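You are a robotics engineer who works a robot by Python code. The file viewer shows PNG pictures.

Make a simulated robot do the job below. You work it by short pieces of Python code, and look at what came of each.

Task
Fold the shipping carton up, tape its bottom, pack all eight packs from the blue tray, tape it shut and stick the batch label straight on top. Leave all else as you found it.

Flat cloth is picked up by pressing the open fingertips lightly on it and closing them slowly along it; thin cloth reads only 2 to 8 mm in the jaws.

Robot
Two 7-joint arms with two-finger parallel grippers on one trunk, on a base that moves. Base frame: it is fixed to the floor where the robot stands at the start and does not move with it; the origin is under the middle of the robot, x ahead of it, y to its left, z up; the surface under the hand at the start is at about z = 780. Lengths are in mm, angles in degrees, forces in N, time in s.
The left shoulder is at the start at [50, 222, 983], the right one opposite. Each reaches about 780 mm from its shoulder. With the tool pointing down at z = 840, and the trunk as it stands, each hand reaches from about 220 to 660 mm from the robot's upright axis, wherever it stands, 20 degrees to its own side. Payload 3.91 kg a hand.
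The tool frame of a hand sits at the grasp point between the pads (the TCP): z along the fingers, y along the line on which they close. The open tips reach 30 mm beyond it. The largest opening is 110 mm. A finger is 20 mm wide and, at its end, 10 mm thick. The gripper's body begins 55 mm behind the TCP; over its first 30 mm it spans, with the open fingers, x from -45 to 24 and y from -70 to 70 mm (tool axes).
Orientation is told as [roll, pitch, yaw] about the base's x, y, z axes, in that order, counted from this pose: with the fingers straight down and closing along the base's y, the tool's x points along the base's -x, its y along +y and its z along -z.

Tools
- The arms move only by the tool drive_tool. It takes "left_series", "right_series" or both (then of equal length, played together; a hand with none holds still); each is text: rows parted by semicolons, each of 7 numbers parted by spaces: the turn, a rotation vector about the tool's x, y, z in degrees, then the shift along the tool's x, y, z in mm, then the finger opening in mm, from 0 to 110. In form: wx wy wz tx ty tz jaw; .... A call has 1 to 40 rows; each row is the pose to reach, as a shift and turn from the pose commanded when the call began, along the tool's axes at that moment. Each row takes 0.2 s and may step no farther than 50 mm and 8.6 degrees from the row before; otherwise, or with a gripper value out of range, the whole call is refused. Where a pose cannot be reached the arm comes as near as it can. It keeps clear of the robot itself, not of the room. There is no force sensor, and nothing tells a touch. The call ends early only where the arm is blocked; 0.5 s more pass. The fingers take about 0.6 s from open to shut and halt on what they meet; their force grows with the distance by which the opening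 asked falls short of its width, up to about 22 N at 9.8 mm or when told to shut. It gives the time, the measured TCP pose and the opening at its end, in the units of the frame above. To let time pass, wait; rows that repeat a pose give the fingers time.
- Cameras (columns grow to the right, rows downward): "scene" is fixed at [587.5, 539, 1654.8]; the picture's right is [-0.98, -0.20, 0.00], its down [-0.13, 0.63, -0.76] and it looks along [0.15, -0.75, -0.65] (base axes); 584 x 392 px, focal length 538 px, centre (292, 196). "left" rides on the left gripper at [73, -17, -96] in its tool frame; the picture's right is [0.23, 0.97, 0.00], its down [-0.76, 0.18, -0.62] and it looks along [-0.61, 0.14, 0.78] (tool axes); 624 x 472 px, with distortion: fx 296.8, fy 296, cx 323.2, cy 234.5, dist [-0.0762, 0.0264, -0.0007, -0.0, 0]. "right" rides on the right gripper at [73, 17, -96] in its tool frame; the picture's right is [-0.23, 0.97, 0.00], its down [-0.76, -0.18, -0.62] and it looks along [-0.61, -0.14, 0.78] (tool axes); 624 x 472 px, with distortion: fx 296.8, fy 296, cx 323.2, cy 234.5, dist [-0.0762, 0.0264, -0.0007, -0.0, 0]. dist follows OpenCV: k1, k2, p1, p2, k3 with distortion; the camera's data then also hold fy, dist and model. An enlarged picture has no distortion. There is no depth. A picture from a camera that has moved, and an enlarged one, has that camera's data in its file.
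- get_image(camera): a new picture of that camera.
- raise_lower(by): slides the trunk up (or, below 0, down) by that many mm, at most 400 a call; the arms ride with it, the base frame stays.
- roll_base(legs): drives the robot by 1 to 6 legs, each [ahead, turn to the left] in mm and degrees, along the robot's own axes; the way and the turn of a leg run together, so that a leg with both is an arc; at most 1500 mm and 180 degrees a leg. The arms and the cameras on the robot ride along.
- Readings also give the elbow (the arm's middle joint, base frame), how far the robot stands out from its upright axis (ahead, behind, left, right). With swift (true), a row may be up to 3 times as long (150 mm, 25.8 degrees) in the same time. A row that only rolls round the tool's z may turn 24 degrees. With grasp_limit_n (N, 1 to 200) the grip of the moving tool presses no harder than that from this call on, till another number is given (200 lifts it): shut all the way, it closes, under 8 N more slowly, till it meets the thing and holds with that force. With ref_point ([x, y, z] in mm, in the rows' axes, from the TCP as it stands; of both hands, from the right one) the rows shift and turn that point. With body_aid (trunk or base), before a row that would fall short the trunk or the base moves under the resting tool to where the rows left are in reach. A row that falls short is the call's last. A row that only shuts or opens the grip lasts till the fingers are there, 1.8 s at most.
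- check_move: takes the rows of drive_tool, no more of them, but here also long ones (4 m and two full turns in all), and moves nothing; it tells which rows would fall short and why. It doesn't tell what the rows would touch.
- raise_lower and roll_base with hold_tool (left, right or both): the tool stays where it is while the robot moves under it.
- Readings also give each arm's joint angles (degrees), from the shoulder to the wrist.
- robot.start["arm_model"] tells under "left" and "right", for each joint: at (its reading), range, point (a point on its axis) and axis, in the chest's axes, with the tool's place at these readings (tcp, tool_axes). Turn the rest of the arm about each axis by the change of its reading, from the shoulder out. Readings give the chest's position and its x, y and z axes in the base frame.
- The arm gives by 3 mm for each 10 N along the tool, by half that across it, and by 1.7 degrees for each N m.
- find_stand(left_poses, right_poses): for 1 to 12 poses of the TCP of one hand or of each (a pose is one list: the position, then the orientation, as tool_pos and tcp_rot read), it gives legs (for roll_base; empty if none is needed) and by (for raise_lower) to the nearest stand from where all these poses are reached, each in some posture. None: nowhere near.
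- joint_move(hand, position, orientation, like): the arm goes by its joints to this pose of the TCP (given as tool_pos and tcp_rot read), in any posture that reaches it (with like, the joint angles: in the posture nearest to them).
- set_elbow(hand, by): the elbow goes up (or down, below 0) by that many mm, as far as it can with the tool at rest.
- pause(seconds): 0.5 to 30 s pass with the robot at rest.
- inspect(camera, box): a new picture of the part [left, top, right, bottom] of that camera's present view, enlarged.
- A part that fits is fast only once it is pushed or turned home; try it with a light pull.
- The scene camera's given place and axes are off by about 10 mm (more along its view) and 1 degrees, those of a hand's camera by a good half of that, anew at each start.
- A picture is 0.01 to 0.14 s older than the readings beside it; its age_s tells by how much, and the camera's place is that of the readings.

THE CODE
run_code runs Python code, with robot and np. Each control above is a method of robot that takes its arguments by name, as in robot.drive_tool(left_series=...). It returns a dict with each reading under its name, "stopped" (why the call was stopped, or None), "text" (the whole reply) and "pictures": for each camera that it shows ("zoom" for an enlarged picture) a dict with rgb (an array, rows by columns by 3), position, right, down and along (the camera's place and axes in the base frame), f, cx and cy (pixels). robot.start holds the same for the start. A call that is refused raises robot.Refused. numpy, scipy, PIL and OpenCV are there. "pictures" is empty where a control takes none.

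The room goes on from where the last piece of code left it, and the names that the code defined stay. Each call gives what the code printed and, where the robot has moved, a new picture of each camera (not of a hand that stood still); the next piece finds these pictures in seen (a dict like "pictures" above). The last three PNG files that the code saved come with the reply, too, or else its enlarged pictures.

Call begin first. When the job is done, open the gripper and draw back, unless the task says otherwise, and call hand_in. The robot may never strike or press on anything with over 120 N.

Request:
begin()

```text
The code runs in /workdir/runs/start0.
time: 0.0
left_tool_pos: [388.6, 308.7, 931.1]
left_tcp_rot: [0.0, 0.0, 0.0]
left_width: 110.0
left_joint angles: [91.1, 64.3, -64.2, 108.4, -80.4, 115.2, -133.7]
left_elbow: [194.3, 479.3, 994.6]
right_tool_pos: [340.4, -443.7, 891.7]
right_tcp_rot: [0.0, 0.0, 0.0]
right_width: 110.0
right_joint angles: [1.8, 95.9, 12.8, 107.7, 100.2, -102.0, 19.3]
right_elbow: [64.9, -516.4, 1016.2]
trunk travel left (down, up): [-225.0, 257.0]
robot x, y, heading: [2.7, -4.6, 0.1]
stands out: [436.0, 293.0, 552.0, 578.0]
chest position: [-0.8, 0.1, 983.4]
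chest axes: [[1.0, 0.0, 0.0], [0.0, 1.0, 0.0], [0.0, 0.0, 1.0]]
at 0 s; pictures: scene, right, left
```

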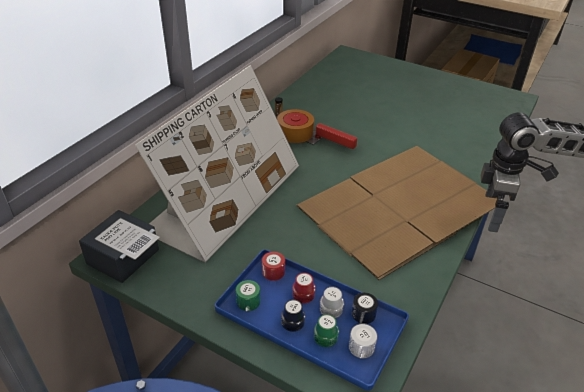

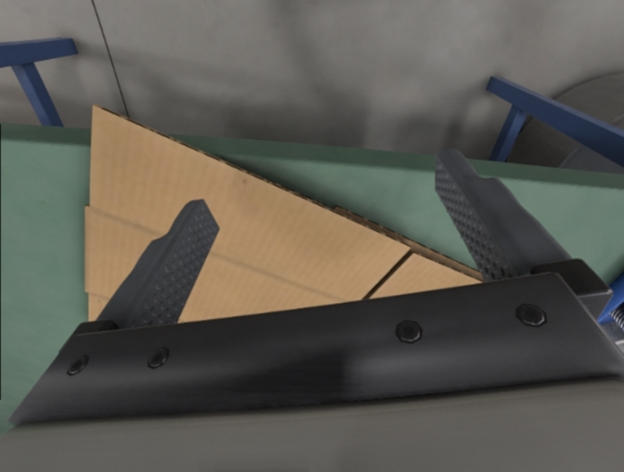

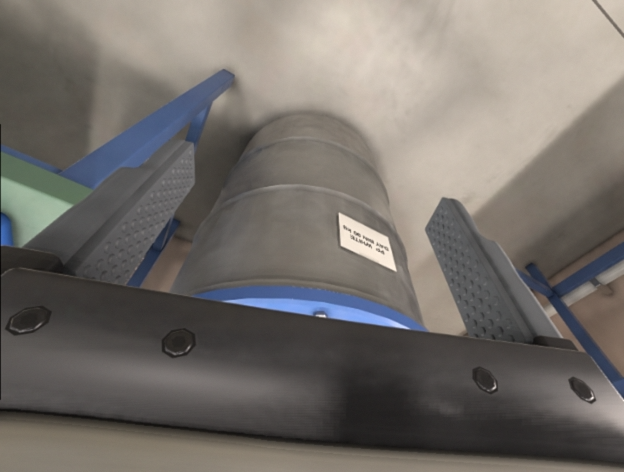

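```python
import numpy as np, json
from PIL import Image
print({k:v for k,v in robot.start.items() if k not in ('pictures','text')})
r=robot.inspect(camera='scene', box=[130,55,310,265]); Image.fromarray(r['pictures']['zoom']['rgb']).save('a.png')
print(r['text'], r['pictures']['zoom']['rgb'].shape)
r=robot.inspect(camera='scene', box=[265,85,375,165]); Image.fromarray(r['pictures']['zoom']['rgb']).save('b.png')
r=robot.inspect(camera='scene', box=[285,135,505,290]); Image.fromarray(r['pictures']['zoom']['rgb']).save('c.png')
```

```text
{'stopped': None, 'time': 0.0, 'left_tool_pos': [388.6, 308.7, 931.1], 'left_tcp_rot': [0.0, 0.0, 0.0], 'left_width': 110.0, 'left_joint angles': [91.1, 64.3, -64.2, 108.4, -80.4, 115.2, -133.7], 'left_elbow': [194.3, 479.3, 994.6], 'right_tool_pos': [340.4, -443.7, 891.7], 'right_tcp_rot': [0.0, 0.0, 0.0], 'right_width': 110.0, 'right_joint angles': [1.8, 95.9, 12.8, 107.7, 100.2, -102.0, 19.3], 'right_elbow': [64.9, -516.4, 1016.2], 'trunk travel left (down, up)': [-225.0, 257.0], 'robot x, y, heading': [2.7, -4.6, 0.1], 'stands out': [436.0, 293.0, 552.0, 578.0], 'chest position': [-0.8, 0.1, 983.4], 'chest axes': [[1.0, 0.0, 0.0], [0.0, 1.0, 0.0], [0.0, 0.0, 1.0]], 'arm_model': {'left': {'at': [91.11, 64.29, -64.19, 108.39, -80.44, 115.16, -133.66], 'range': [[-66.0, 170.0], [-23.0, 147.0], [-147.0, 147.0], [2.0, 144.0], [-164.0, 164.0], [-115.0, 115.0], [-172.0, 172.0]], 'point': [[50.0, 157.8, 0.0], [50.0, 222.2, 0.0], [88.7, 302.7, 0.7], [195.1, 482.6, 11.5], [266.0, 436.9, 53.7], [388.4, 308.6, 137.0], [388.4, 308.6, 82.0]], 'axis': [[0.0, -1.0, 0.0], [-0.0193, 0.0, 0.9998], [-0.4337, -0.901, -0.0084], [0.4095, -0.1888, -0.8925], [-0.6248, 0.6549, -0.4252], [0.7236, 0.6903, -0.0001], [0.0, 0.0001, 1.0]], 'slides': [False, False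, False, False, False, False, False], 'tcp': [388.4, 308.6, -53.0], 'tool_axes': [[-1.0, 0.0001, 0.0], [0.0001, 1.0, -0.0001], [0.0, -0.0001, -1.0]]}, 'right': {'at': [1.81, 95.85, 12.79, 107.7, 100.21, -102.0, 19.35], 'range': [[-66.0, 170.0], [-23.0, 147.0], [-147.0, 147.0], [2.0, 144.0], [-164.0, 164.0], [-115.0, 115.0], [-172.0, 172.0]], 'point': [[50.0, -157.8, 0.0], [50.0, -222.2, 0.0], [49.7, -311.1, 9.1], [68.4, -517.8, 35.4], [159.3, -506.8, 58.0], [340.0, -443.3, 98.8], [340.0, -443.3, 43.8]], 'axis': [[0.0, -1.0, 0.0], [-0.9995, 0.0, -0.0316], [-0.0032, -0.9948, 0.1019], [-0.252, 0.0995, 0.9626], [0.9229, 0.324, 0.2081], [0.3313, -0.9435, 0.0], [0.0002, 0.0001, -1.0]], 'slides': [False, False, False, False, False, False, False], 'tcp': [340.0, -443.3, -91.2], 'tool_axes': [[-1.0, 0.0, -0.0002], [0.0, 1.0, 0.0001], [0.0002, 0.0001, -1.0]]}}}
1.87 times; it has an f, cx and cy of its own (392, 584, 3)
at 0 s; pictures: a.png, b.png, c.png
```

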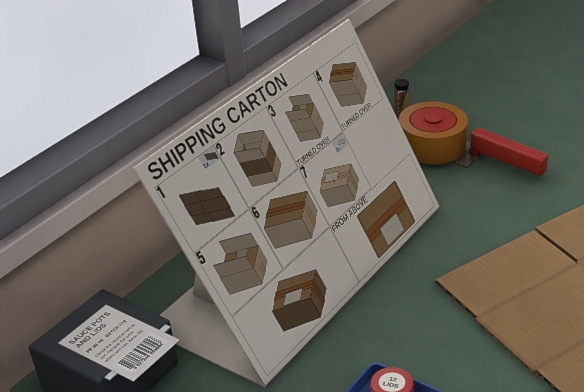

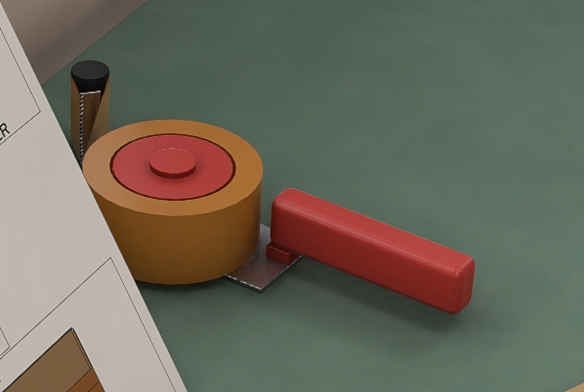

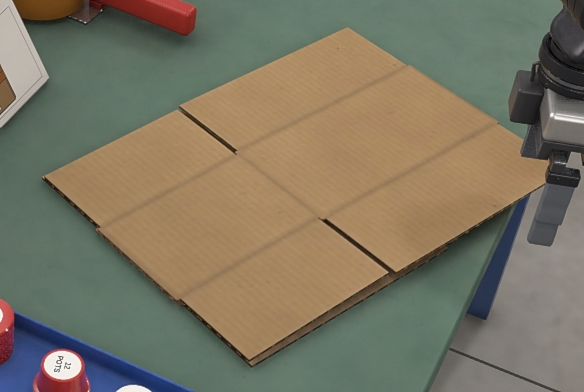

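```python
def zoom(cam, box, name=None):
    r=robot.inspect(camera=cam, box=box); p=r['pictures']['zoom']
    if name: Image.fromarray(p['rgb']).save(name)
    return p
zoom('scene',[140,110,230,190],'a.png')
zoom('scene',[195,70,285,150],'b.png')
zoom('scene',[160,135,295,245],'c.png')
```

```text
at 0 s; pictures: a.png, b.png, c.png
```

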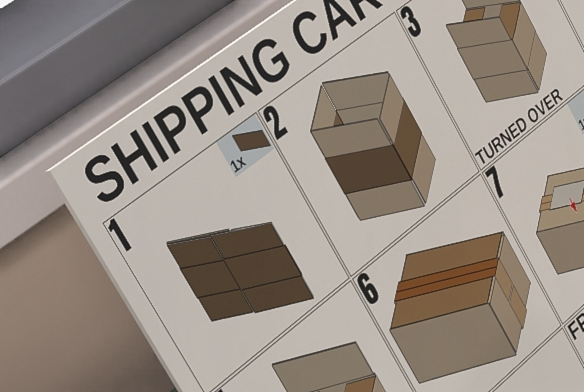

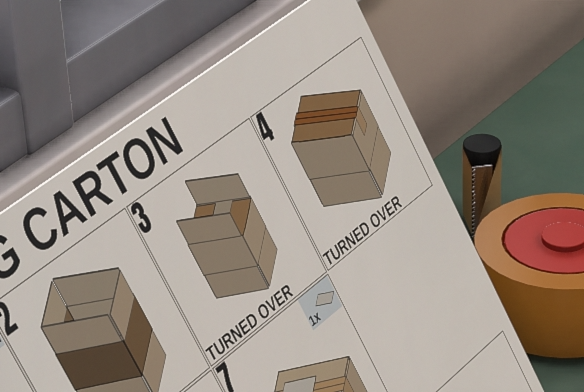

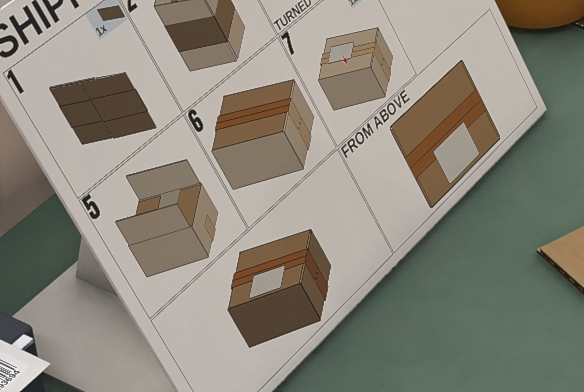

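```python
import cv2
from scipy.spatial.transform import Rotation as Rot
np.set_printoptions(precision=1, suppress=True, linewidth=150)
S0=robot.start['pictures']['scene']
print({k:v for k,v in S0.items() if k!='rgb'})
print({k:v for k,v in robot.start['pictures']['right'].items() if k!='rgb'})
def ray(p,u,v):
    if p.get('dist') is not None:
        K=np.array([[p['f'],0,p['cx']],[0,p.get('fy',p['f']),p['cy']],[0,0,1]])
        x,y=cv2.undistortPoints(np.array([[[u,v]]],float),K,np.array(p['dist'],float))[0,0]
    else:
        x=(u-p['cx'])/p['f']; y=(v-p['cy'])/p.get('fy',p['f'])
    d=np.array(p['along'])+x*np.array(p['right'])+y*np.array(p['down'])
    return np.array(p['position'],float), d/np.linalg.norm(d)
def onz(p,u,v,z=780):
    o,d=ray(p,u,v); return o+d*(z-o[2])/d[2]
def proj(p,P):
    q=np.array(P,float)-np.array(p['position']); c=np.array([q@np.array(p['right']),q@np.array(p['down']),q@np.array(p['along'])])
    if p.get('dist') is not None:
        K=np.array([[p['f'],0,p['cx']],[0,p.get('fy',p['f']),p['cy']],[0,0,1]])
        return cv2.projectPoints(c[None],np.zeros(3),np.zeros(3),K,np.array(p['dist'],float))[0][0,0]
    return np.array([p['cx']+p['f']*c[0]/c[2],p['cy']+p.get('fy',p['f'])*c[1]/c[2]])
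def tri(*obs):
    A=np.zeros((3,3));b=np.zeros(3);rs=[]
    for p,u,v in obs:
        o,d=ray(p,u,v);M=np.eye(3)-np.outer(d,d);A+=M;b+=M@o;rs.append((o,M))
    X=np.linalg.solve(A,b)
    return X,[round(float(np.linalg.norm(M@(X-o))),1) for o,M in rs]
pc=zoom('scene',[285,135,505,290])
for n,(u,v) in dict(c1=(42,178),c2=(348,28),c3=(251,364),slot1=(180,107),slot1in=(237,153),slot2in=(322,218),slot2=(390,271),e1=(97,229),e2=(180,301),f1=(408,66),f2=(498,124)).items():
    print(n,onz(pc,u,v,786))
for n,(u,v) in dict(t1=(70,265),t2=(341,45),t3=(537,96),t4=(405,390),tray1=(264,250),tray2=(408,316),tray3=(370,388),tray4=(215,306),signb1=(206,261),signb2=(299,166),gunh=(355,146),gunroll=(296,135),printer=(120,260)).items():
    print(n,onz(S0,u,v,780))
zoom('scene',[205,240,415,392],'a.png')
zoom('scene',[70,200,180,290],'b.png')
zoom('scene',[235,140,295,205],'c.png')
```

```text
{'position': array([ 587.5,  539. , 1654.8]), 'right': array([-1. , -0.2,  0. ]), 'down': array([-0.1,  0.6, -0.8]), 'along': array([ 0.2, -0.7, -0.6]), 'f': 538.5, 'cx': 292.0, 'cy': 196.0, 'age_s': 0.054}
{'position': array([ 266.8, -427.2,  987.6]), 'right': array([ 0.2,  1. , -0. ]), 'down': array([ 0.8, -0.2,  0.6]), 'along': array([ 0.6, -0.1, -0.8]), 'f': 296.8, 'cx': 323.2, 'cy': 234.5, 'fy': 296.0, 'dist': array([-0.1,  0. , -0. , -0. ,  0. ]), 'model': 'radial', 'age_s': 0.034}
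c1 [ 778.5 -434.4  786. ]
c2 [ 495.7 -750.9  786. ]
c3 [ 561.  -238.5  786. ]
slot1 [ 661.1 -572.1  786. ]
slot1in [ 597.  -510.3  786. ]
slot2in [ 510.6 -431.8  786. ]
slot2 [ 447.9 -373.6  786. ]
e1 [ 714.4 -374.4  786. ]
e2 [ 627.9 -298.6  786. ]
f1 [ 430.8 -692.1  786. ]
f2 [ 341.8 -609.7  786. ]
t1 [1224.8 -147.2  780. ]
t2 [  794.8 -1373.5   780. ]
t3 [  124.7 -1123.1   780. ]
t4 [494.5   4.6 780. ]
tray1 [ 820.7 -277.2  780. ]
tray2 [ 495.9 -158.5  780. ]
tray3 [555.3  13.2 780. ]
tray4 [ 880.  -104.5  780. ]
signb1 [ 937.6 -218.7  780. ]
signb2 [ 804.  -600.5  780. ]
gunh [ 667.1 -724.5  780. ]
gunroll [ 841.3 -745.2  780. ]
printer [1124.3 -183.1  780. ]
at 0 s; pictures: a.png, b.png, c.png
```

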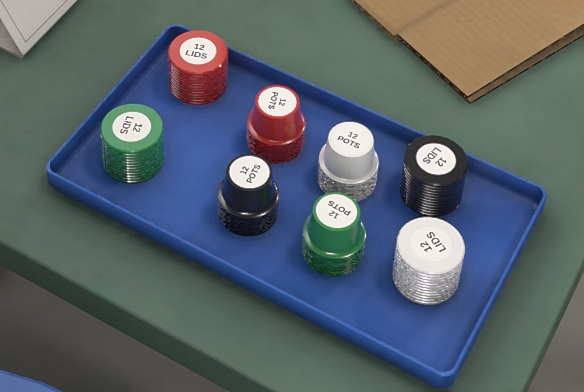

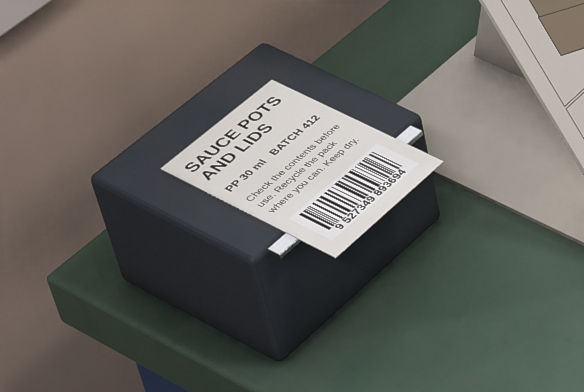

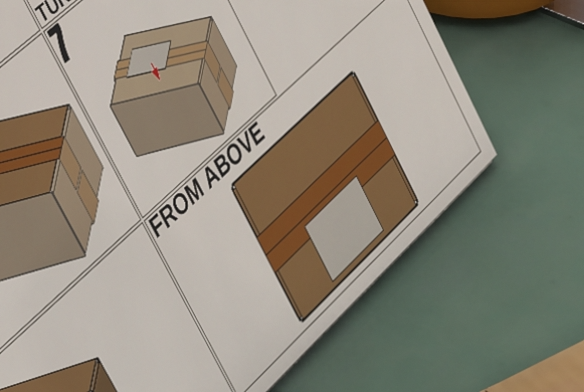

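```python
import time
np.set_printoptions(precision=3, suppress=True, linewidth=150)
print({k:v for k,v in S0.items() if k!='rgb'})
print([m for m in dir(robot) if not m.startswith('_')])
zoom('scene',[365,215,465,285],'a.png')
zoom('right',[70,90,270,240],'b.png')
zoom('right',[300,180,500,330],'c.png')
```

```text
{'position': array([ 587.5,  539. , 1654.8]), 'right': array([-0.979, -0.203,  0.   ]), 'down': array([-0.131,  0.632, -0.764]), 'along': array([ 0.155, -0.748, -0.646]), 'f': 538.5, 'cx': 292.0, 'cy': 196.0, 'age_s': 0.054}
['Refused', 'start']
at 0 s; pictures: a.png, b.png, c.png
```

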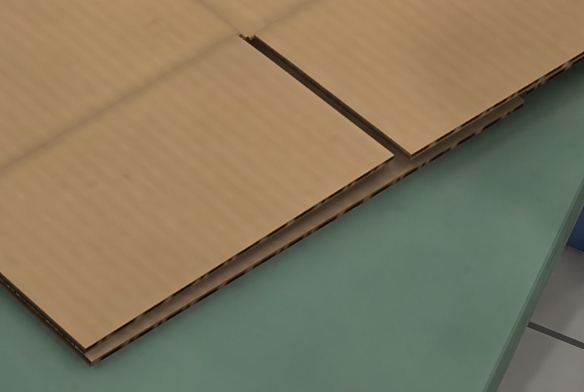

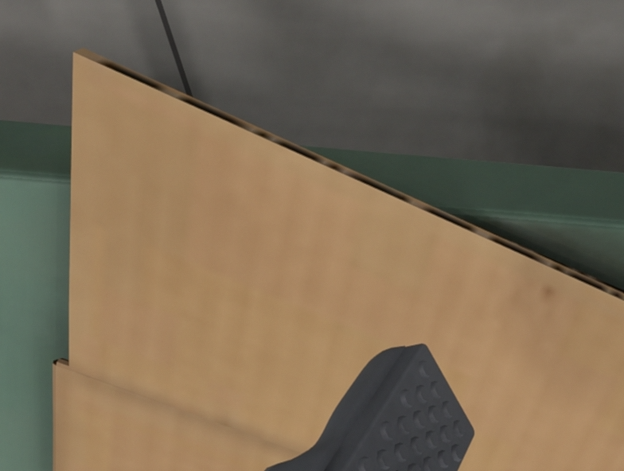

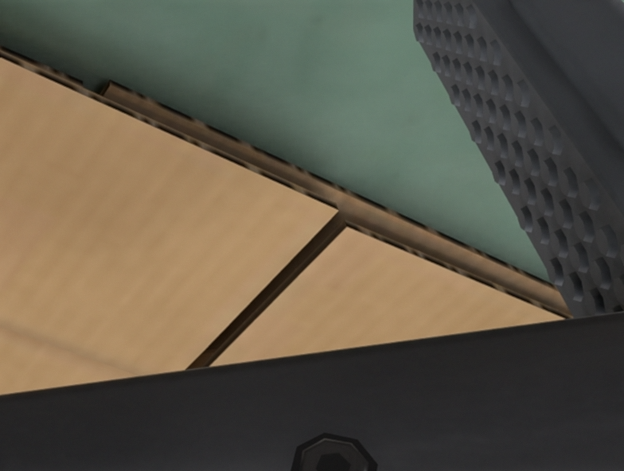

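```python
np.set_printoptions(precision=1, suppress=True, linewidth=150)
R0=np.diag([-1.,1,-1])
def rpy2R(a): return Rot.from_euler('xyz',a,degrees=True).as_matrix()@R0
def R2rpy(R): return Rot.from_matrix(R@R0.T).as_euler('xyz',degrees=True)
TH=-18.1
def Rz(a): return Rot.from_euler('z',a,degrees=True).as_matrix()
def Ry(a): return Rot.from_euler('y',a,degrees=True).as_matrix()
def Rx(a): return Rot.from_euler('x',a,degrees=True).as_matrix()
def Rax(ax,a): 
    ax=np.array(ax,float); return Rot.from_rotvec(ax/np.linalg.norm(ax)*np.radians(a)).as_matrix()
RT=Rz(TH)      # table frame -> base
def T2B(p): return RT@np.array(p,float)
def B2T(p): return RT.T@np.array(p,float)
def nrm(v): v=np.array(v,float); return v/np.linalg.norm(v)
def ori(z,x=None,y=None):
    z=nrm(z)
    if x is not None:
        x=np.array(x,float); x=nrm(x-z*(x@z)); y=np.cross(z,x)
    else:
        y=np.array(y,float); y=nrm(y-z*(y@z)); x=np.cross(y,z)
    return np.array([x,y,z]).T
last=dict(robot.start)
CMD={}; JAW={'left':110.,'right':110.}
def meas(h): return B2T(last[h+'_tool_pos']), RT.T@rpy2R(last[h+'_tcp_rot'])
def sync(h=None):
    for k in ([h] if h else ['left','right']): CMD[k]=meas(k)
def upd(r):
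    for k,v in r.items():
        if k!='pictures': last[k]=v
    if r.get('stopped'): print('STOPPED:',r['stopped'])
    return r
sync()
def st(hs=('left','right')):
    for h in ([hs] if isinstance(hs,str) else hs):
        p,R=meas(h); cp,cR=CMD[h]
        print(h,'p',p,'err',p-cp,'aerr %.1f'%np.degrees(Rot.from_matrix(R@cR.T).magnitude()),'z',np.round(R[:,2],2).tolist(),'x',np.round(R[:,0],2).tolist(),'w',last[h+'_width'],'q',np.round(last[h+'_joint angles']).astype(int).tolist(),'elb',np.round(B2T(last[h+'_elbow'])).astype(int).tolist())
def base():
    x,y,hd=last['robot x, y, heading']; print('base T',B2T([x,y,0])[:2],'hd',round(hd-TH,1),'chest',B2T(last['chest position']),'trunk',last['trunk travel left (down, up)'],'out',last['stands out'],'t',last['time'])
def camT(p):
    q=dict(p)
    for k in ('position','right','down','along'): q[k]=B2T(p[k])
    return q
def img(cam,name=None):
    r=robot.get_image(camera=cam); p=camT(r['pictures'][cam])
    if name: Image.fromarray(p['rgb']).save(name)
    return p
def zoom(cam, box, name=None):
    r=robot.inspect(camera=cam, box=[int(b) for b in box]); p=camT(r['pictures']['zoom'])
    if name: Image.fromarray(p['rgb']).save(name)
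    return p
r=upd(robot.raise_lower(by=200)); print(r['text']); sync()
r=upd(robot.roll_base(legs=[[0,TH]])); print(r['text']); sync()
st(); base()
```

```text
time: 3.0
left_tool_pos: [388.3, 308.4, 1128.9]
left_tcp_rot: [0.0, 0.0, 0.0]
left_width: 110.0
left_joint angles: [90.2, 64.3, -63.5, 108.6, -80.8, 115.2, -133.6]
left_elbow: [197.5, 482.1, 1191.9]
right_tool_pos: [340.4, -443.4, 1092.2]
right_tcp_rot: [0.0, 0.0, 0.0]
right_width: 110.0
right_joint angles: [2.3, 95.8, 12.1, 107.8, 100.1, -101.8, 19.4]
right_elbow: [69.6, -518.1, 1218.8]
trunk travel left (down, up): [-425.0, 57.0]
robot x, y, heading: [2.7, -4.6, 0.1]
stands out: [436.0, 293.0, 552.0, 578.0]
chest position: [0.5, -0.4, 1183.3]
chest axes: [[1.0, 0.0, -0.0001], [0.0, 1.0, 0.0], [0.0001, 0.0, 1.0]]
time: 4.7
left_tool_pos: [465.2, 170.6, 1129.6]
left_tcp_rot: [0.0, 0.1, -18.1]
left_width: 110.0
left_joint angles: [90.3, 64.2, -63.4, 108.5, -80.7, 115.3, -133.6]
left_elbow: [337.7, 395.3, 1191.7]
right_tool_pos: [184.0, -526.1, 1091.0]
right_tcp_rot: [0.0, 0.0, -18.2]
right_width: 110.0
right_joint angles: [2.4, 95.8, 12.0, 107.9, 100.1, -101.8, 19.4]
right_elbow: [-96.8, -513.1, 1218.6]
trunk travel left (down, up): [-426.0, 56.0]
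robot x, y, heading: [-0.3, 4.3, -18.2]
stands out: [436.0, 293.0, 551.0, 578.0]
chest position: [0.4, -0.7, 1183.3]
chest axes: [[0.9502, -0.3117, -0.0001], [0.3117, 0.9502, 0.0002], [0.0, -0.0002, 1.0]]
left p [ 389.2  306.7 1129.6] err [0. 0. 0.] aerr 0.0 z [-0.0, -0.0, -1.0] x [-1.0, 0.0, 0.0] w 110.0 q [90, 64, -63, 108, -81, 115, -134] elb [198, 481, 1192]
right p [ 338.3 -442.9 1091. ] err [0. 0. 0.] aerr 0.0 z [0.0, 0.0, -1.0] x [-1.0, 0.0, 0.0] w 110.0 q [2, 96, 12, 108, 100, -102, 19] elb [67, -518, 1219]
base T [-1.6  4. ] hd -0.1 chest [   0.6   -0.5 1183.3] trunk [-426.0, 56.0] out [436.0, 293.0, 551.0, 578.0] t 4.7
at 5 s; pictures: scene, right, left
```

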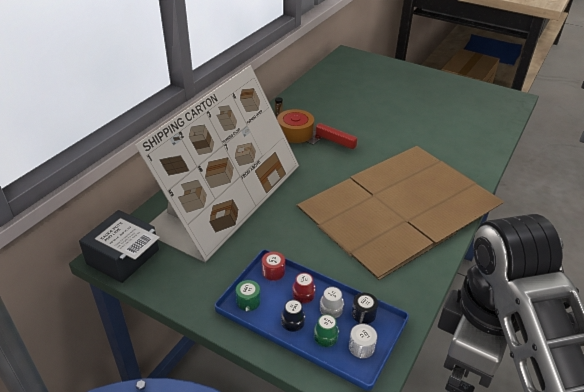

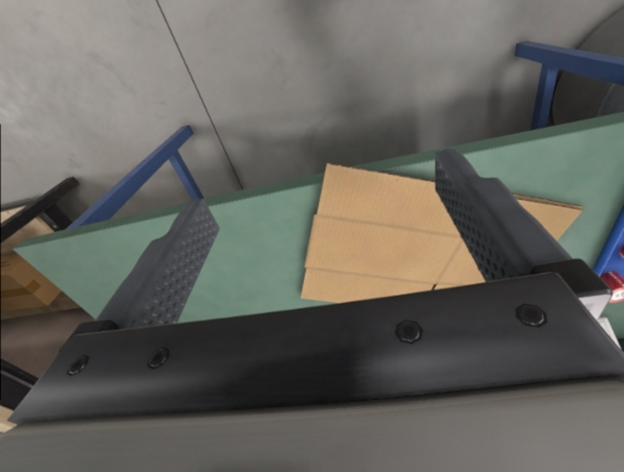

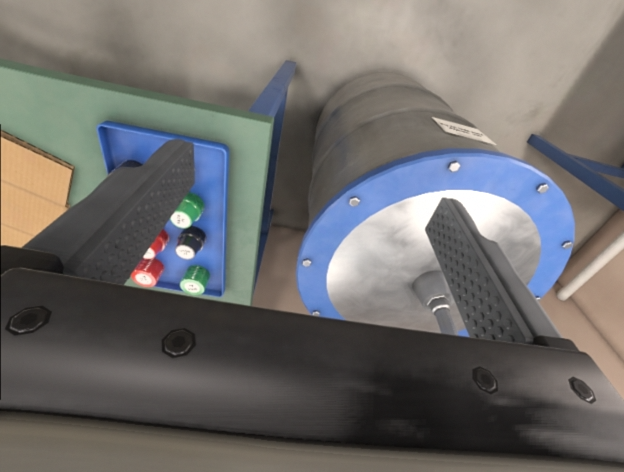

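```python
from scipy.spatial.transform import Slerp
def rang(A,B): return np.degrees(Rot.from_matrix(A.T@B).magnitude())
def lerp_pose(a,b,t):
    rv=Rot.from_matrix(a[1].T@b[1]).as_rotvec()
    return (a[0]+(b[0]-a[0])*t, a[1]@Rot.from_rotvec(rv*t).as_matrix(), a[2]+(b[2]-a[2])*t)
def fill(cur,w):
    p=cur[0] if w[0] is None else np.array(w[0],float)
    R=cur[1] if len(w)<2 or w[1] is None else np.array(w[1],float)
    j=cur[2] if len(w)<3 or w[2] is None else float(w[2])
    return (p,R,j)
def plan(paths,v=30,w=6):
    hs=list(paths); n=len(paths[hs[0]])
    cur={h:(CMD[h][0],CMD[h][1],JAW[h]) for h in hs}; rows={h:[] for h in hs}
    for i in range(n):
        tg={h:fill(cur[h],paths[h][i]) for h in hs}
        k=max([1]+[int(np.ceil(max(np.linalg.norm(tg[h][0]-cur[h][0])/v,rang(cur[h][1],tg[h][1])/w)-1e-6)) for h in hs])
        for h in hs:
            rows[h]+=[lerp_pose(cur[h],tg[h],(s+1)/k) for s in range(k)]
        cur=tg
    return rows
def ser(h,rows):
    p0,R0_=CMD[h]; out=[]
    for p,R,j in rows:
        rv=np.degrees(Rot.from_matrix(R0_.T@R).as_rotvec()); t=R0_.T@(p-p0)
        out.append(' '.join('%.3f'%x for x in list(rv)+list(t)+[min(110,max(0,j))]))
    return '; '.join(out)
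def run(paths,v=30,w=6,quiet=False,**kw):
    rows=plan(paths,v,w); hs=list(rows); n=len(rows[hs[0]])
    for s in range(0,n,40):
        a={h+'_series':ser(h,rows[h][s:s+40]) for h in hs}
        r=upd(robot.drive_tool(**a,**kw)); last['r']=r
        for h in hs:
            e=rows[h][s:s+40][-1]; CMD[h]=(e[0],e[1]); JAW[h]=e[2]
        if r.get('stopped'):
            print(r['text'][:600])
            for h in hs: sync(h)
            if not quiet: st(hs)
            return False
    if not quiet: st(hs)
    return True
def mv(h,p=None,R=None,j=None,**kw): return run({h:[(p,R,j)]},**kw)
def dm(h,d,j=None,**kw): return run({h:[(CMD[h][0]+np.array(d,float),None,j)]},**kw)
def grip(h,j,**kw): return run({h:[(None,None,j)]*2},**kw)
def chk(h,wps):
    cur=(CMD[h][0],CMD[h][1],JAW[h]); rows=[]
    for w_ in wps: cur=fill(cur,w_); rows.append(cur)
    r=robot.check_move(**{h+'_series':ser(h,rows)}); print(r['text']); return r
def bpose(p,R): return list(map(float,T2B(p))), list(map(float,R2rpy(RT@R)))
def jm(h,p,R,like=None):
    P,O=bpose(p,R); kw={} if like is None else {'like':[float(x) for x in like]}
    r=upd(robot.joint_move(hand=h,position=P,orientation=O,**kw)); sync(h); 
    if np.linalg.norm(CMD[h][0]-np.array(p))<3 and rang(CMD[h][1],R)<1.5: CMD[h]=(np.array(p,float),np.array(R,float))
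    st(h); return r
def down(yaw=0,pitch=0,roll=0): return Rz(yaw)@Ry(pitch)@Rx(roll)@R0
chk('right',[([338,-400,1091],down(0,45))])
mv('right',[338,-400,1091],down(0,45))
print(last['r']['text']); print(last['r'].keys(), last['r']['pictures'].keys())
```

```text
every row is in reach
right p [ 339.8 -401.8 1092.2] err [ 1.8 -1.8  1.2] aerr 0.1 z [-0.71, -0.0, -0.71] x [-0.71, 0.0, 0.71] w 110.0 q [-43, 133, 22, 84, 134, -112, 11] elb [204, -439, 1324]
time: 6.7
left_tool_pos: [465.2, 170.7, 1129.6]
left_tcp_rot: [0.0, 0.1, -18.1]
left_width: 110.0
left_joint angles: [90.3, 64.2, -63.4, 108.5, -80.7, 115.3, -133.6]
left_elbow: [337.7, 395.3, 1191.7]
right_tool_pos: [198.2, -487.5, 1092.2]
right_tcp_rot: [-0.1, 45.1, -18.1]
right_width: 110.0
right_joint angles: [-43.1, 132.9, 22.0, 83.9, 134.0, -112.2, 10.8]
right_elbow: [57.8, -480.4, 1324.4]
right joints allow a turn about the tool's z of: [170.0, -180.0]
trunk travel left (down, up): [-426.0, 56.0]
robot x, y, heading: [-0.3, 4.3, -18.2]
stands out: [527.0, 293.0, 552.0, 504.0]
chest position: [0.2, -0.4, 1183.3]
chest axes: [[0.9501, -0.3121, 0.0002], [0.3121, 0.9501, 0.0], [-0.0002, 0.0, 1.0]]
dict_keys(['stopped', 'text', 'time', 'left_tool_pos', 'left_tcp_rot', 'left_width', 'left_joint angles', 'left_elbow', 'right_tool_pos', 'right_tcp_rot', 'right_width', 'right_joint angles', 'right_elbow', "right joints allow a turn about the tool's z of", 'trunk travel left (down, up)', 'robot x, y, heading', 'stands out', 'chest position', 'chest axes', 'pictures']) dict_keys([])
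at 7 s; pictures: scene, right
```

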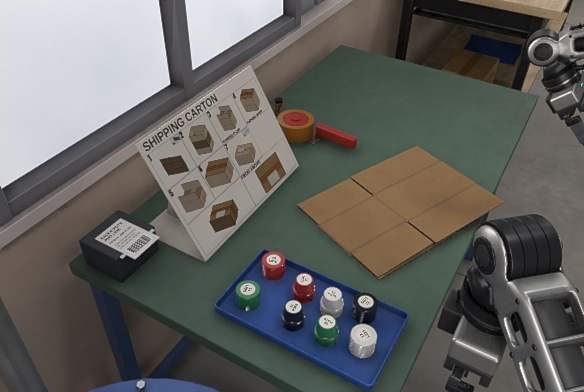

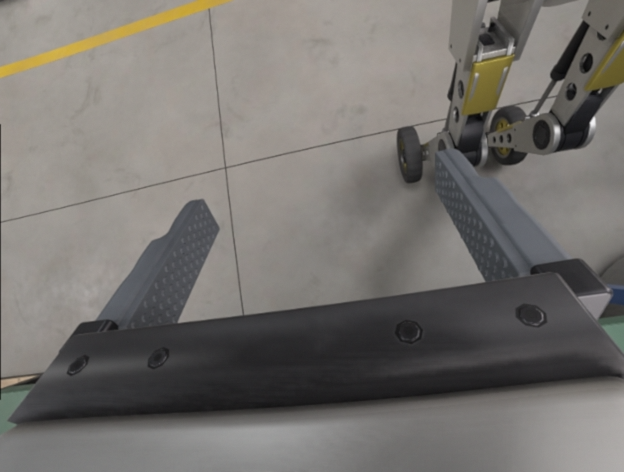

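```python
AM=robot.start['arm_model']
from scipy.optimize import least_squares
def _rot(a,t):
    K=np.array([[0,-a[2],a[1]],[a[2],0,-a[0]],[-a[1],a[0],0]]); return np.eye(3)+np.sin(t)*K+(1-np.cos(t))*K@K
AMn={h:dict(at=np.array(AM[h]['at']),pt=np.array(AM[h]['point']),ax=np.array([nrm(a) for a in AM[h]['axis']]),tcp=np.array(AM[h]['tcp']),R=np.array(AM[h]['tool_axes']).T,rg=np.array(AM[h]['range'])) for h in AM}
def fk(h,q,full=False):
    m=AMn[h]; R=np.eye(3); t=np.zeros(3); pts=[];axs=[]
    for i in range(7):
        pts.append(R@m['pt'][i]+t); axs.append(R@m['ax'][i])
        Ri=_rot(m['ax'][i],np.radians(q[i]-m['at'][i])); ti=m['pt'][i]-Ri@m['pt'][i]
        t=R@ti+t; R=R@Ri
    p=R@m['tcp']+t; Rt=R@m['R']
    return (p,Rt,np.array(pts),np.array(axs)) if full else (p,Rt)
def chest():
    return B2T(last['chest position']), RT.T@np.array(last['chest axes']).T
for h in ('left','right'):
    c,C=chest(); p,R=fk(h,last[h+'_joint angles']); print(h,c+C@p-meas(h)[0], rang(C@R,meas(h)[1]))
    print(np.round(fk(h,np.zeros(7),True)[2]).tolist(), np.round(fk(h,np.zeros(7),True)[3],2).tolist(), fk(h,np.zeros(7)))
mv('right',[338,-400,1130],down(0,0))
upd(robot.roll_base(legs=[[0,-68],[350,0],[0,68]])); sync(); st(); base()
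```

```text
left [ 0.1  0.7 -0.4] 0.15980971120675613
[[50.0, 158.0, 0.0], [50.0, 222.0, 0.0], [50.0, 222.0, -89.0], [70.0, 222.0, -298.0], [50.0, 222.0, -390.0], [50.0, 222.0, -586.0], [50.0, 222.0, -641.0]] [[0.0, -1.0, 0.0], [1.0, 0.0, -0.0], [0.0, -0.0, 1.0], [-0.0, -1.0, -0.0], [0.0, -0.0, 1.0], [-0.0, -1.0, -0.0], [0.0, 0.0, 1.0]] (array([  49.9,  222.3, -775.7]), array([[-1.,  0., -0.],
       [ 0.,  1., -0.],
       [ 0., -0., -1.]]))
right [ 0.2  1.2 -1.5] 0.13520053594589268
[[50.0, -158.0, 0.0], [50.0, -222.0, 0.0], [50.0, -222.0, -89.0], [70.0, -222.0, -298.0], [50.0, -222.0, -390.0], [50.0, -222.0, -586.0], [50.0, -222.0, -641.0]] [[0.0, -1.0, 0.0], [-1.0, 0.0, -0.0], [0.0, -0.0, -1.0], [-0.0, -1.0, 0.0], [0.0, -0.0, -1.0], [-0.0, -1.0, 0.0], [0.0, -0.0, -1.0]] (array([  50. , -222.2, -775.6]), array([[-1.,  0.,  0.],
       [ 0.,  1., -0.],
       [-0., -0., -1.]]))
right p [ 338.8 -400.3 1129.8] err [ 0.8 -0.3 -0.2] aerr 0.3 z [0.0, 0.0, -1.0] x [-1.0, -0.01, -0.0] w 110.0 q [-2, 108, 17, 111, 112, -96, 25] elb [72, -501, 1278]
left p [ 518.9   -9.5 1129.5] err [0. 0. 0.] aerr 0.0 z [-0.0, 0.0, -1.0] x [-1.0, -0.01, 0.0] w 110.0 q [90, 64, -63, 108, -81, 115, -134] elb [324, 162, 1194]
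right p [ 475.2 -719.3 1131.2] err [0. 0. 0.] aerr 0.0 z [0.0, 0.0, -1.0] x [-1.0, -0.01, -0.0] w 110.0 q [-2, 108, 17, 111, 112, -96, 25] elb [210, -828, 1285]
base T [ 134.9 -319.1] hd 0.4 chest [ 132.3 -321.7 1184.7] trunk [-426.0, 56.0] out [437.0, 293.0, 551.0, 573.0] t 16.9
at 17 s; pictures: scene, right, left
```

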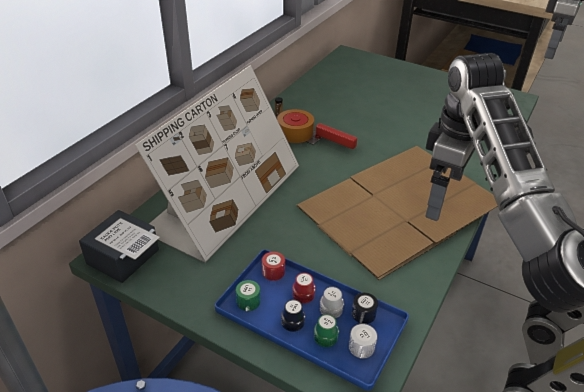

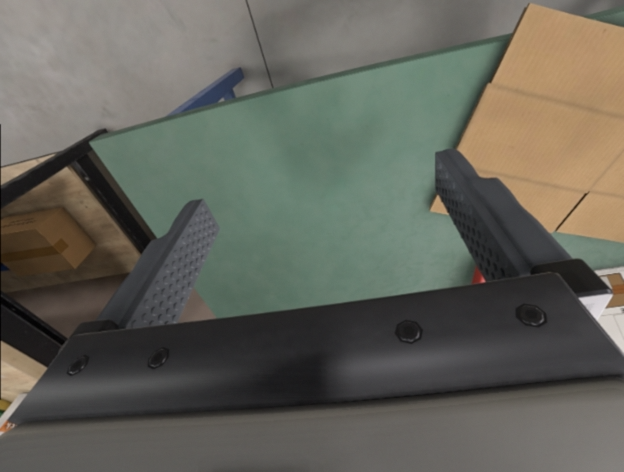

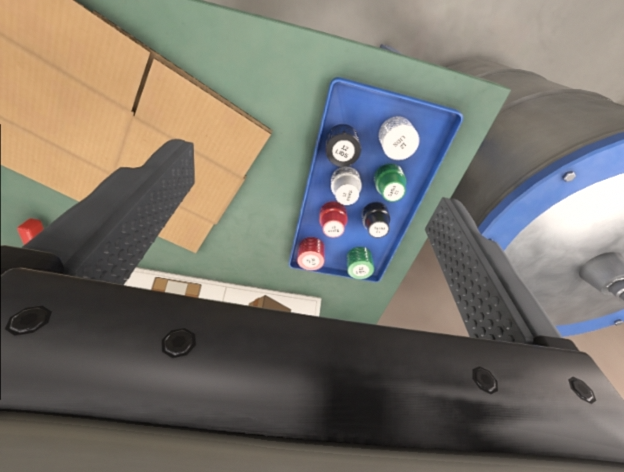

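```python
def wrap(a): return (np.asarray(a)+180)%360-180
def ik_all(h,p,R,c=None,C=None,n=72,margin=0):
    if c is None: c,C=chest()
    if C is None: C=np.eye(3)
    s=1 if h=='left' else -1
    p=C.T@(np.array(p,float)-c); R=C.T@R
    S=np.array([50,222.2*s,0]); W=p-R[:,2]*189.8; d=W-S; D=np.linalg.norm(d)
    u=np.array([20,0,-298.]); f=np.array([-20,0,-288.])
    lu,lf=np.linalg.norm(u),np.linalg.norm(f); cg=(D*D-lu*lu-lf*lf)/(2*lu*lf)
    if abs(cg)>1: return []
    q4=np.degrees(np.arccos(cg)+np.arctan2(20,298)+np.arctan2(20,288))
    R4=Ry(-q4); w0=u+R4@f
    a=nrm(w0); b=nrm(d); ax=np.cross(a,b); Rb=_rot(nrm(ax),np.arctan2(np.linalg.norm(ax),a@b))
    rg=AMn[h]['rg']; out=[]
    for psi in np.linspace(-np.pi,np.pi,n,endpoint=False):
        Rs=_rot(b,psi)@Rb
        # Rs=Ry(A)Rx(B)Rz(G)
        B=np.arcsin(np.clip(-Rs[1,2],-1,1)); A=np.arctan2(Rs[0,2],Rs[2,2]); G=np.arctan2(Rs[1,0],Rs[1,1])
        Rw=(Rs@R4).T@R@R0.T
        b2=np.arccos(np.clip(Rw[2,2],-1,1)); a2=np.arctan2(Rw[1,2],Rw[0,2]); g2=np.arctan2(Rw[2,1],-Rw[2,0])
        for A_,B_,G_ in ((A,B,G),(A+np.pi,np.pi-B,G+np.pi)):
            for a_,b_,g_ in ((a2,b2,g2),(a2+np.pi,-b2,g2+np.pi)):
                q=wrap(np.degrees([-A_,s*B_,s*G_,0,s*a_,-b_,s*g_])); q[3]=q4
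                mg=min((q-rg[:,0]).min(),(rg[:,1]-q).min())
                if mg>=margin: out.append((mg,q,c+C@(S+Rs@u)))
    return out
def iks(h,p,R,c=None,top=4,**k):
    o=ik_all(h,p,R,c,**k)
    if not o: print(h,'no IK'); return o
    for sg in (1,-1):
        oo=sorted([x for x in o if x[1][5]*sg>=0],key=lambda x:-x[0])
        if oo: print(h,'q6',sg,'n',len(oo),'best mg %.0f'%oo[0][0],np.round(oo[0][1]).astype(int).tolist(),'elb',np.round(oo[0][2]).astype(int).tolist())
    return o
for h in ('left','right'):
    o=ik_all(h,*meas(h)); q=np.array(last[h+'_joint angles']); b=min(o,key=lambda x:np.abs(x[1]-q).max()); print(b,q)
def look(h,campos,target,xhint):
    # tool pose with the camera at campos and target seen ~18deg above picture centre (between the fingers)
    s=1 if h=='right' else -1
    cp=np.array([73,17*s,-96.]); dv=nrm(np.array([0,0,35.])-cp)
    e2=nrm(np.array([1,0,0])-dv*dv[0]); Bt=np.array([dv,e2,np.cross(dv,e2)]).T
    d=nrm(np.array(target,float)-campos); x=np.array(xhint,float); x=nrm(x-d*(x@d)); Bw=np.array([d,x,np.cross(d,x)]).T
    R=Bw@Bt.T
    return np.array(campos,float)-R@cp, R
p,R=look('left',[640,-120,1130],[1000,-120,920],[-1,0,-1]); print(p,R); iks('left',p,R)
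p,R=look('right',[760,-560,1100],[1000,-450,800],[-1,0,-1]); print(p,R); _=iks('right',p,R)
```

```text
(np.float64(3.0598288589535514), array([  97.2,   65.4,  -72.3,  108.5,  -78.9,  111.9, -134.5]), array([ 317.7,  165.1, 1208.5])) [  90.2   64.2  -63.4  108.4  -80.8  115.3 -133.7]
(np.float64(16.97139395714825), array([ -3.7, 106.2,  19.5, 110.8, 110.8, -98. ,  25.4]), array([ 211.2, -827.6, 1272.6])) [ -2.1 107.8  16.8 110.9 112.  -96.5  24.9]
[ 752.6 -115.5 1083.8] [[-0.9  0.1  0.5]
 [ 0.   1.  -0.1]
 [-0.5 -0.1 -0.9]]
left q6 1 n 30 best mg 32 [105, 38, -103, 78, -92, 61, -140] elb [418, 72, 1246]
left q6 -1 n 37 best mg 50 [101, 39, -97, 78, 85, -64, 40] elb [420, 74, 1231]
[ 846.3 -530.7 1019.2] [[-1.  -0.2  0.1]
 [-0.2  0.9  0.3]
 [-0.2  0.3 -0.9]]
right no IK
at 17 s; pictures: none, as the robot has not moved
```

```python
p,R=look('left',[640,-120,1130],[1000,-120,920],[-1,0,-1])
mv('left',p,R)
p,R=look('right',[700,-600,1090],[1000,-450,800],[-1,0,-1]); o=iks('right',p,R)
mv('right',p,R)
def up(name_cam,box,name,rot=True):
    p=zoom(name_cam,box); a=p['rgb']
    Image.fromarray(a[::-1,::-1] if rot else a).save(name); return p
```

```text
left p [ 753.2 -114.1 1084.2] err [0.6 1.4 0.4] aerr 0.3 z [0.51, -0.13, -0.85] x [-0.86, -0.0, -0.52] w 110.0 q [87, 38, -74, 78, -108, 75, -142] elb [425, 70, 1178]
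right q6 1 n 52 best mg 21 [99, -2, 126, 30, 83, 79, 139] elb [481, -549, 1223]
right q6 -1 n 58 best mg 28 [95, 25, -110, 30, 132, -71, -14] elb [464, -648, 1206]
right p [ 743.8 -585.2 1037. ] err [-50.5 -21.6  14.9] aerr 4.5 z [0.2, 0.36, -0.91] x [-0.95, -0.14, -0.27] w 110.0 q [-67, 146, 45, 57, 145, -61, -7] elb [425, -695, 1269]
at 22 s; pictures: scene, right, left
```

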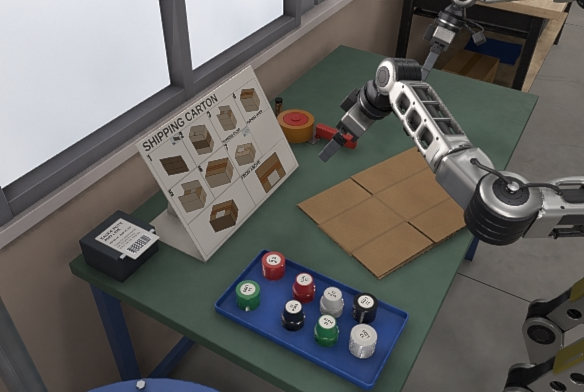

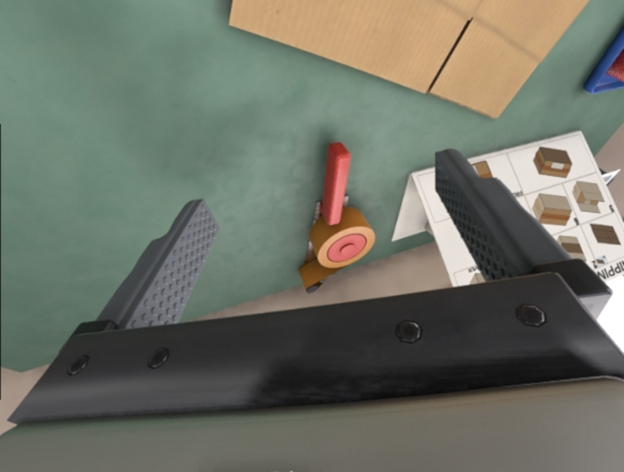

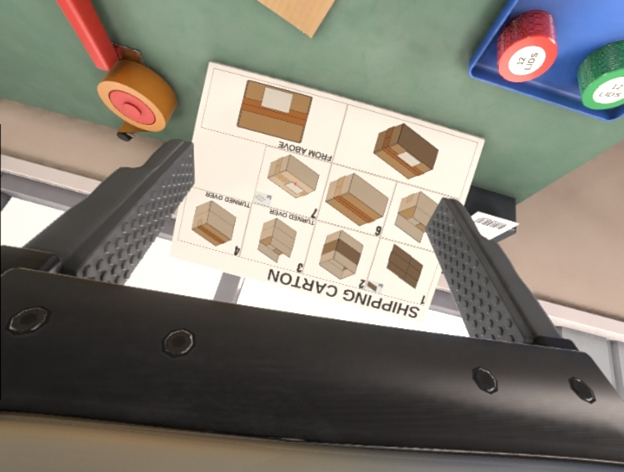

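```python
print(last['r']['text']); print(last['r'].keys())
up('left',[195,55,365,185],'a.png')
up('left',[180,130,460,330],'b.png')
g1=up('right',[260,135,420,305],'c.png')
```

```text
time: 22.0
left_tool_pos: [680.5, -342.6, 1084.3]
left_tcp_rot: [-7.5, -31.0, -17.7]
left_width: 110.0
left_joint angles: [87.5, 37.9, -74.0, 78.4, -108.4, 74.8, -142.4]
left_elbow: [424.8, -63.6, 1177.5]
right_tool_pos: [525.2, -787.3, 1037.0]
right_tcp_rot: [18.8, -15.4, -9.5]
right_width: 110.0
right_joint angles: [-67.0, 146.2, 44.7, 57.3, 144.7, -60.9, -7.0]
right_elbow: [188.6, -792.5, 1268.6]
right hand out of reach, approached as far as the arm can: row 12 (row 12: joint 1, 2 at its end (1 is at the shoulder); short by 31.0 mm and 2.0 degrees)
right joints allow a turn about the tool's z of: [180.0, -160.0]
trunk travel left (down, up): [-426.0, 56.0]
robot x, y, heading: [29.0, -345.3, -17.7]
stands out: [650.0, 293.0, 459.0, 447.0]
chest position: [24.9, -348.1, 1184.5]
chest axes: [[0.9532, -0.3022, -0.0001], [0.3022, 0.9532, 0.0], [0.0001, 0.0, 1.0]]
dict_keys(['stopped', 'text', 'time', 'left_tool_pos', 'left_tcp_rot', 'left_width', 'left_joint angles', 'left_elbow', 'right_tool_pos', 'right_tcp_rot', 'right_width', 'right_joint angles', 'right_elbow', 'right hand out of reach, approached as far as the arm can', "right joints allow a turn about the tool's z of", 'trunk travel left (down, up)', 'robot x, y, heading', 'stands out', 'chest position', 'chest axes', 'pictures'])
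at 22 s; pictures: a.png, b.png, c.png
```

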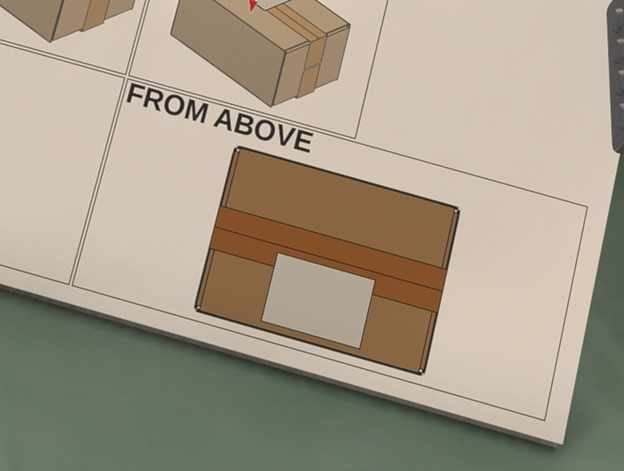

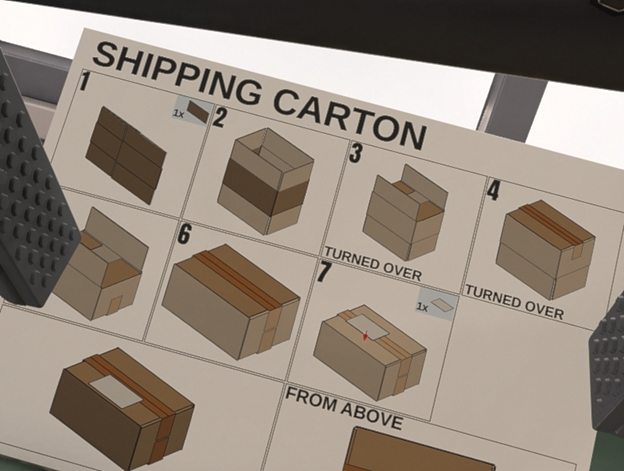

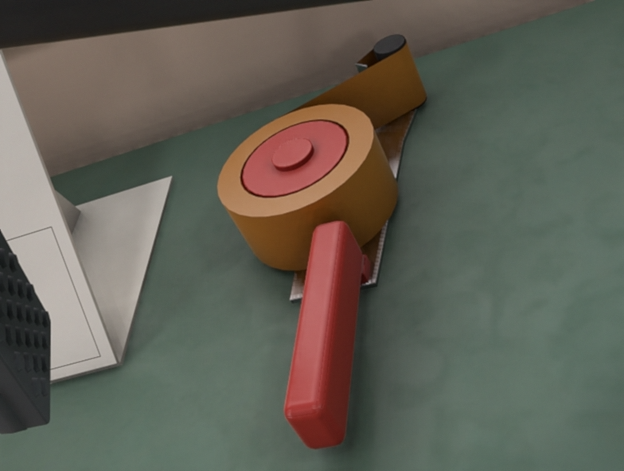

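```python
def run(paths,v=30,w=6,quiet=False,**kw):
    rows=plan(paths,v,w); hs=list(rows); n=len(rows[hs[0]])
    for s in range(0,n,40):
        a={h+'_series':ser(h,rows[h][s:s+40]) for h in hs}
        r=upd(robot.drive_tool(**a,**kw)); last['r']=r
        for h in hs:
            e=rows[h][s:s+40][-1]; CMD[h]=(e[0],e[1]); JAW[h]=e[2]
        odd=[k for k in r if k not in KEYS and 'joints allow' not in k]
        for k in odd: print('!!',k,':',r[k])
        if r.get('stopped') or any('reach' in k for k in odd):
            for h in hs: sync(h)
            st(hs)
            raise RuntimeError('move ended early')
    if not quiet: st(hs)
    return True
KEYS=set(robot.start.keys())|{'stopped','text','pictures'}
sync('right')
g2=zoom('right',[285,235,365,300],'a.png')
g3=zoom('left',[80,35,200,150],'b.png')
g4=zoom('scene',[268,90,328,150],'c.png')
```

```text
at 22 s; pictures: a.png, b.png, c.png
```

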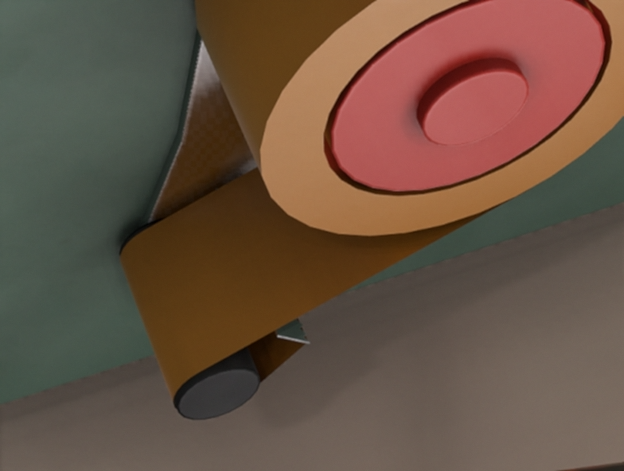

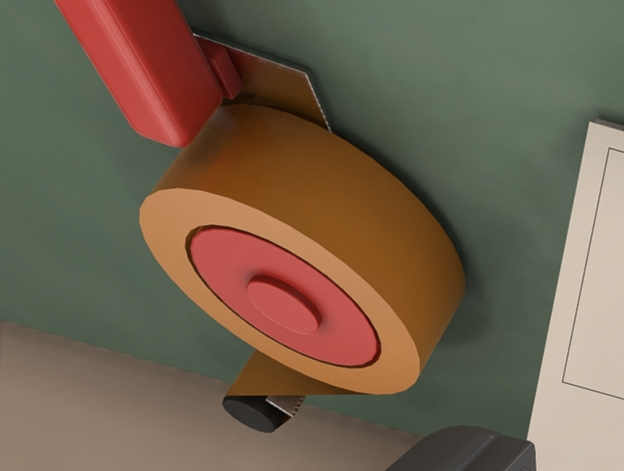

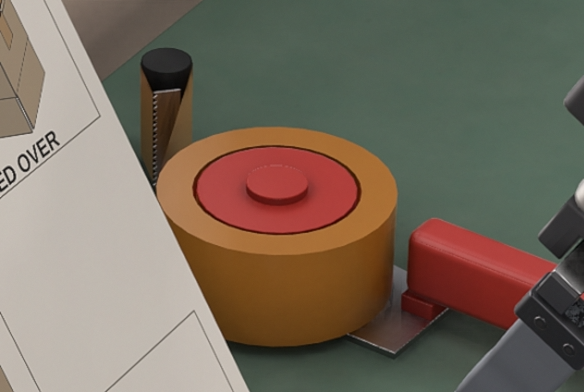

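```python
def t3(name,*o):
    X,e=tri(*o); print(name,X,e); return X
for nm,a,b,c in [('hub',(474,106),(283,308),(277,184)),('roller',(217,394),(248,414),(166,62)),('bladetip',(308,343),(295,417),(154,93)),('bladeroot',(277,336),(268,401),(179,90))]:
    t3(nm,(g2,*a),(g3,*b)); t3(nm+' +scene',(g2,*a),(g3,*b),(g4,*c))
def fl(u,v): return 623-u,470-v
t3('plate corner L',(g1,*fl(290,299)),(g3,306,72)); t3('plate corner L',(g1,*fl(290,299)),(g3,306,72),(g4,394,355))
print(onz(g1,*fl(377,284),782),onz(g4,447,308,782))
for uv in [(313,224),(349,222),(285,416),(325,413),(345,437),(311,449)]: print(uv,onz(g1,*fl(*uv),826),onz(g1,*fl(*uv),796))
print(g1['rgb'].shape)
```

```text
hub [1061.3 -463.4  836.6] [1.6, 1.6]
hub +scene [1050.4 -461.9  835.9] [9.1, 6.3, 13.7]
roller [1161.  -531.2  834.4] [1.6, 1.6]
roller +scene [1146.3 -528.3  835.5] [9.1, 7.1, 13.0]
bladetip [1153.6 -504.2  832.9] [1.4, 1.4]
bladetip +scene [1137.8 -501.8  834.6] [9.1, 7.8, 13.2]
bladeroot [1144.5 -513.2  833.2] [1.1, 1.1]
bladeroot +scene [1129.5 -510.6  834.5] [8.9, 7.7, 13.3]
plate corner L [ 987.  -443.5  782.5] [2.6, 2.6]
plate corner L [ 980.  -442.4  780.3] [9.5, 4.1, 13.3]
[ 984.6 -499.5  782. ] [ 959.9 -471.6  782. ]
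(313, 224) [1001.4 -476.2  826. ] [1038.4 -461.4  796. ]
(349, 222) [ 994.1 -498.9  826. ] [1030.3 -486.5  796. ]
(285, 416) [ 871.7 -468.7  826. ] [ 894.9 -453.1  796. ]
(325, 413) [ 868.3 -489.   826. ] [ 891.2 -475.5  796. ]
(345, 437) [ 853.4 -499.   826. ] [ 874.8 -486.6  796. ]
(311, 449) [ 851.1 -482.9  826. ] [ 872.2 -468.9  796. ]
(471, 624, 3)
at 22 s; pictures: none, as the robot has not moved
```

```python
def best(h,p,R,sg=None,c=None,near=None):
    o=ik_all(h,p,R,c)
    if sg: o=[x for x in o if x[1][5]*sg>=0]
    s=1 if h=='left' else -1
    cc=chest()[0] if c is None else c
    def cost(x):
        mg,q,e=x
        return -min(mg,30)+0.15*abs(q[1]-45)+0.1*abs(q[2]+50)+(0 if near is None else 0.1*np.abs(q-near).sum())
    return min(o,key=cost)
p,R=np.array([600,-600,1050.]),down(0,0)
b=best('right',p,R,-1); print(b); jm('right',p,R,b[1])
p,R=look('left',[400,-170,900],[560,-240,790],[-1,0,-1]); print(p,R); iks('left',p,R)
p,R=look('left',[400,-170,900],[560,-240,790],[1,0,1]); print(p,R); _=iks('left',p,R)
zoom('scene',[424,180,584,392],'a.png');
```

```text
(np.float64(29.49605867104634), array([ 114.3,   52.7, -113. ,   95.6,  104.1,  -85.5,   39.8]), array([ 366.8, -769.3, 1257.5]))
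right p [ 599.2 -599.1 1050.2] err [-0.8  0.9  0.2] aerr 0.2 z [-0.0, -0.0, -1.0] x [-1.0, 0.0, 0.0] w 110.0 q [111, 54, -108, 96, 102, -88, 41] elb [370, -771, 1246]
[ 504.3 -205.7  848.3] [[-0.9  0.3  0.4]
 [ 0.1  0.9 -0.4]
 [-0.5 -0.4 -0.8]]
left q6 1 n 25 best mg 21 [6, 35, -31, 123, -141, 72, -150] elb [224, 63, 938]
left q6 -1 n 31 best mg 21 [-5, -2, -4, 123, 23, -93, -4] elb [172, -112, 886]
[ 482.6 -216.1  823.2] [[ 0.1 -0.1  1. ]
 [ 0.2 -1.  -0.1]
 [ 1.   0.2 -0.1]]
left q6 1 n 32 best mg 35 [-27, 14, -29, 109, 78, 24, 117] elb [60, -40, 918]
left q6 -1 n 32 best mg 35 [-27, 14, -29, 109, -102, -24, -63] elb [60, -40, 918]
at 28 s; pictures: scene, right, a.png
```

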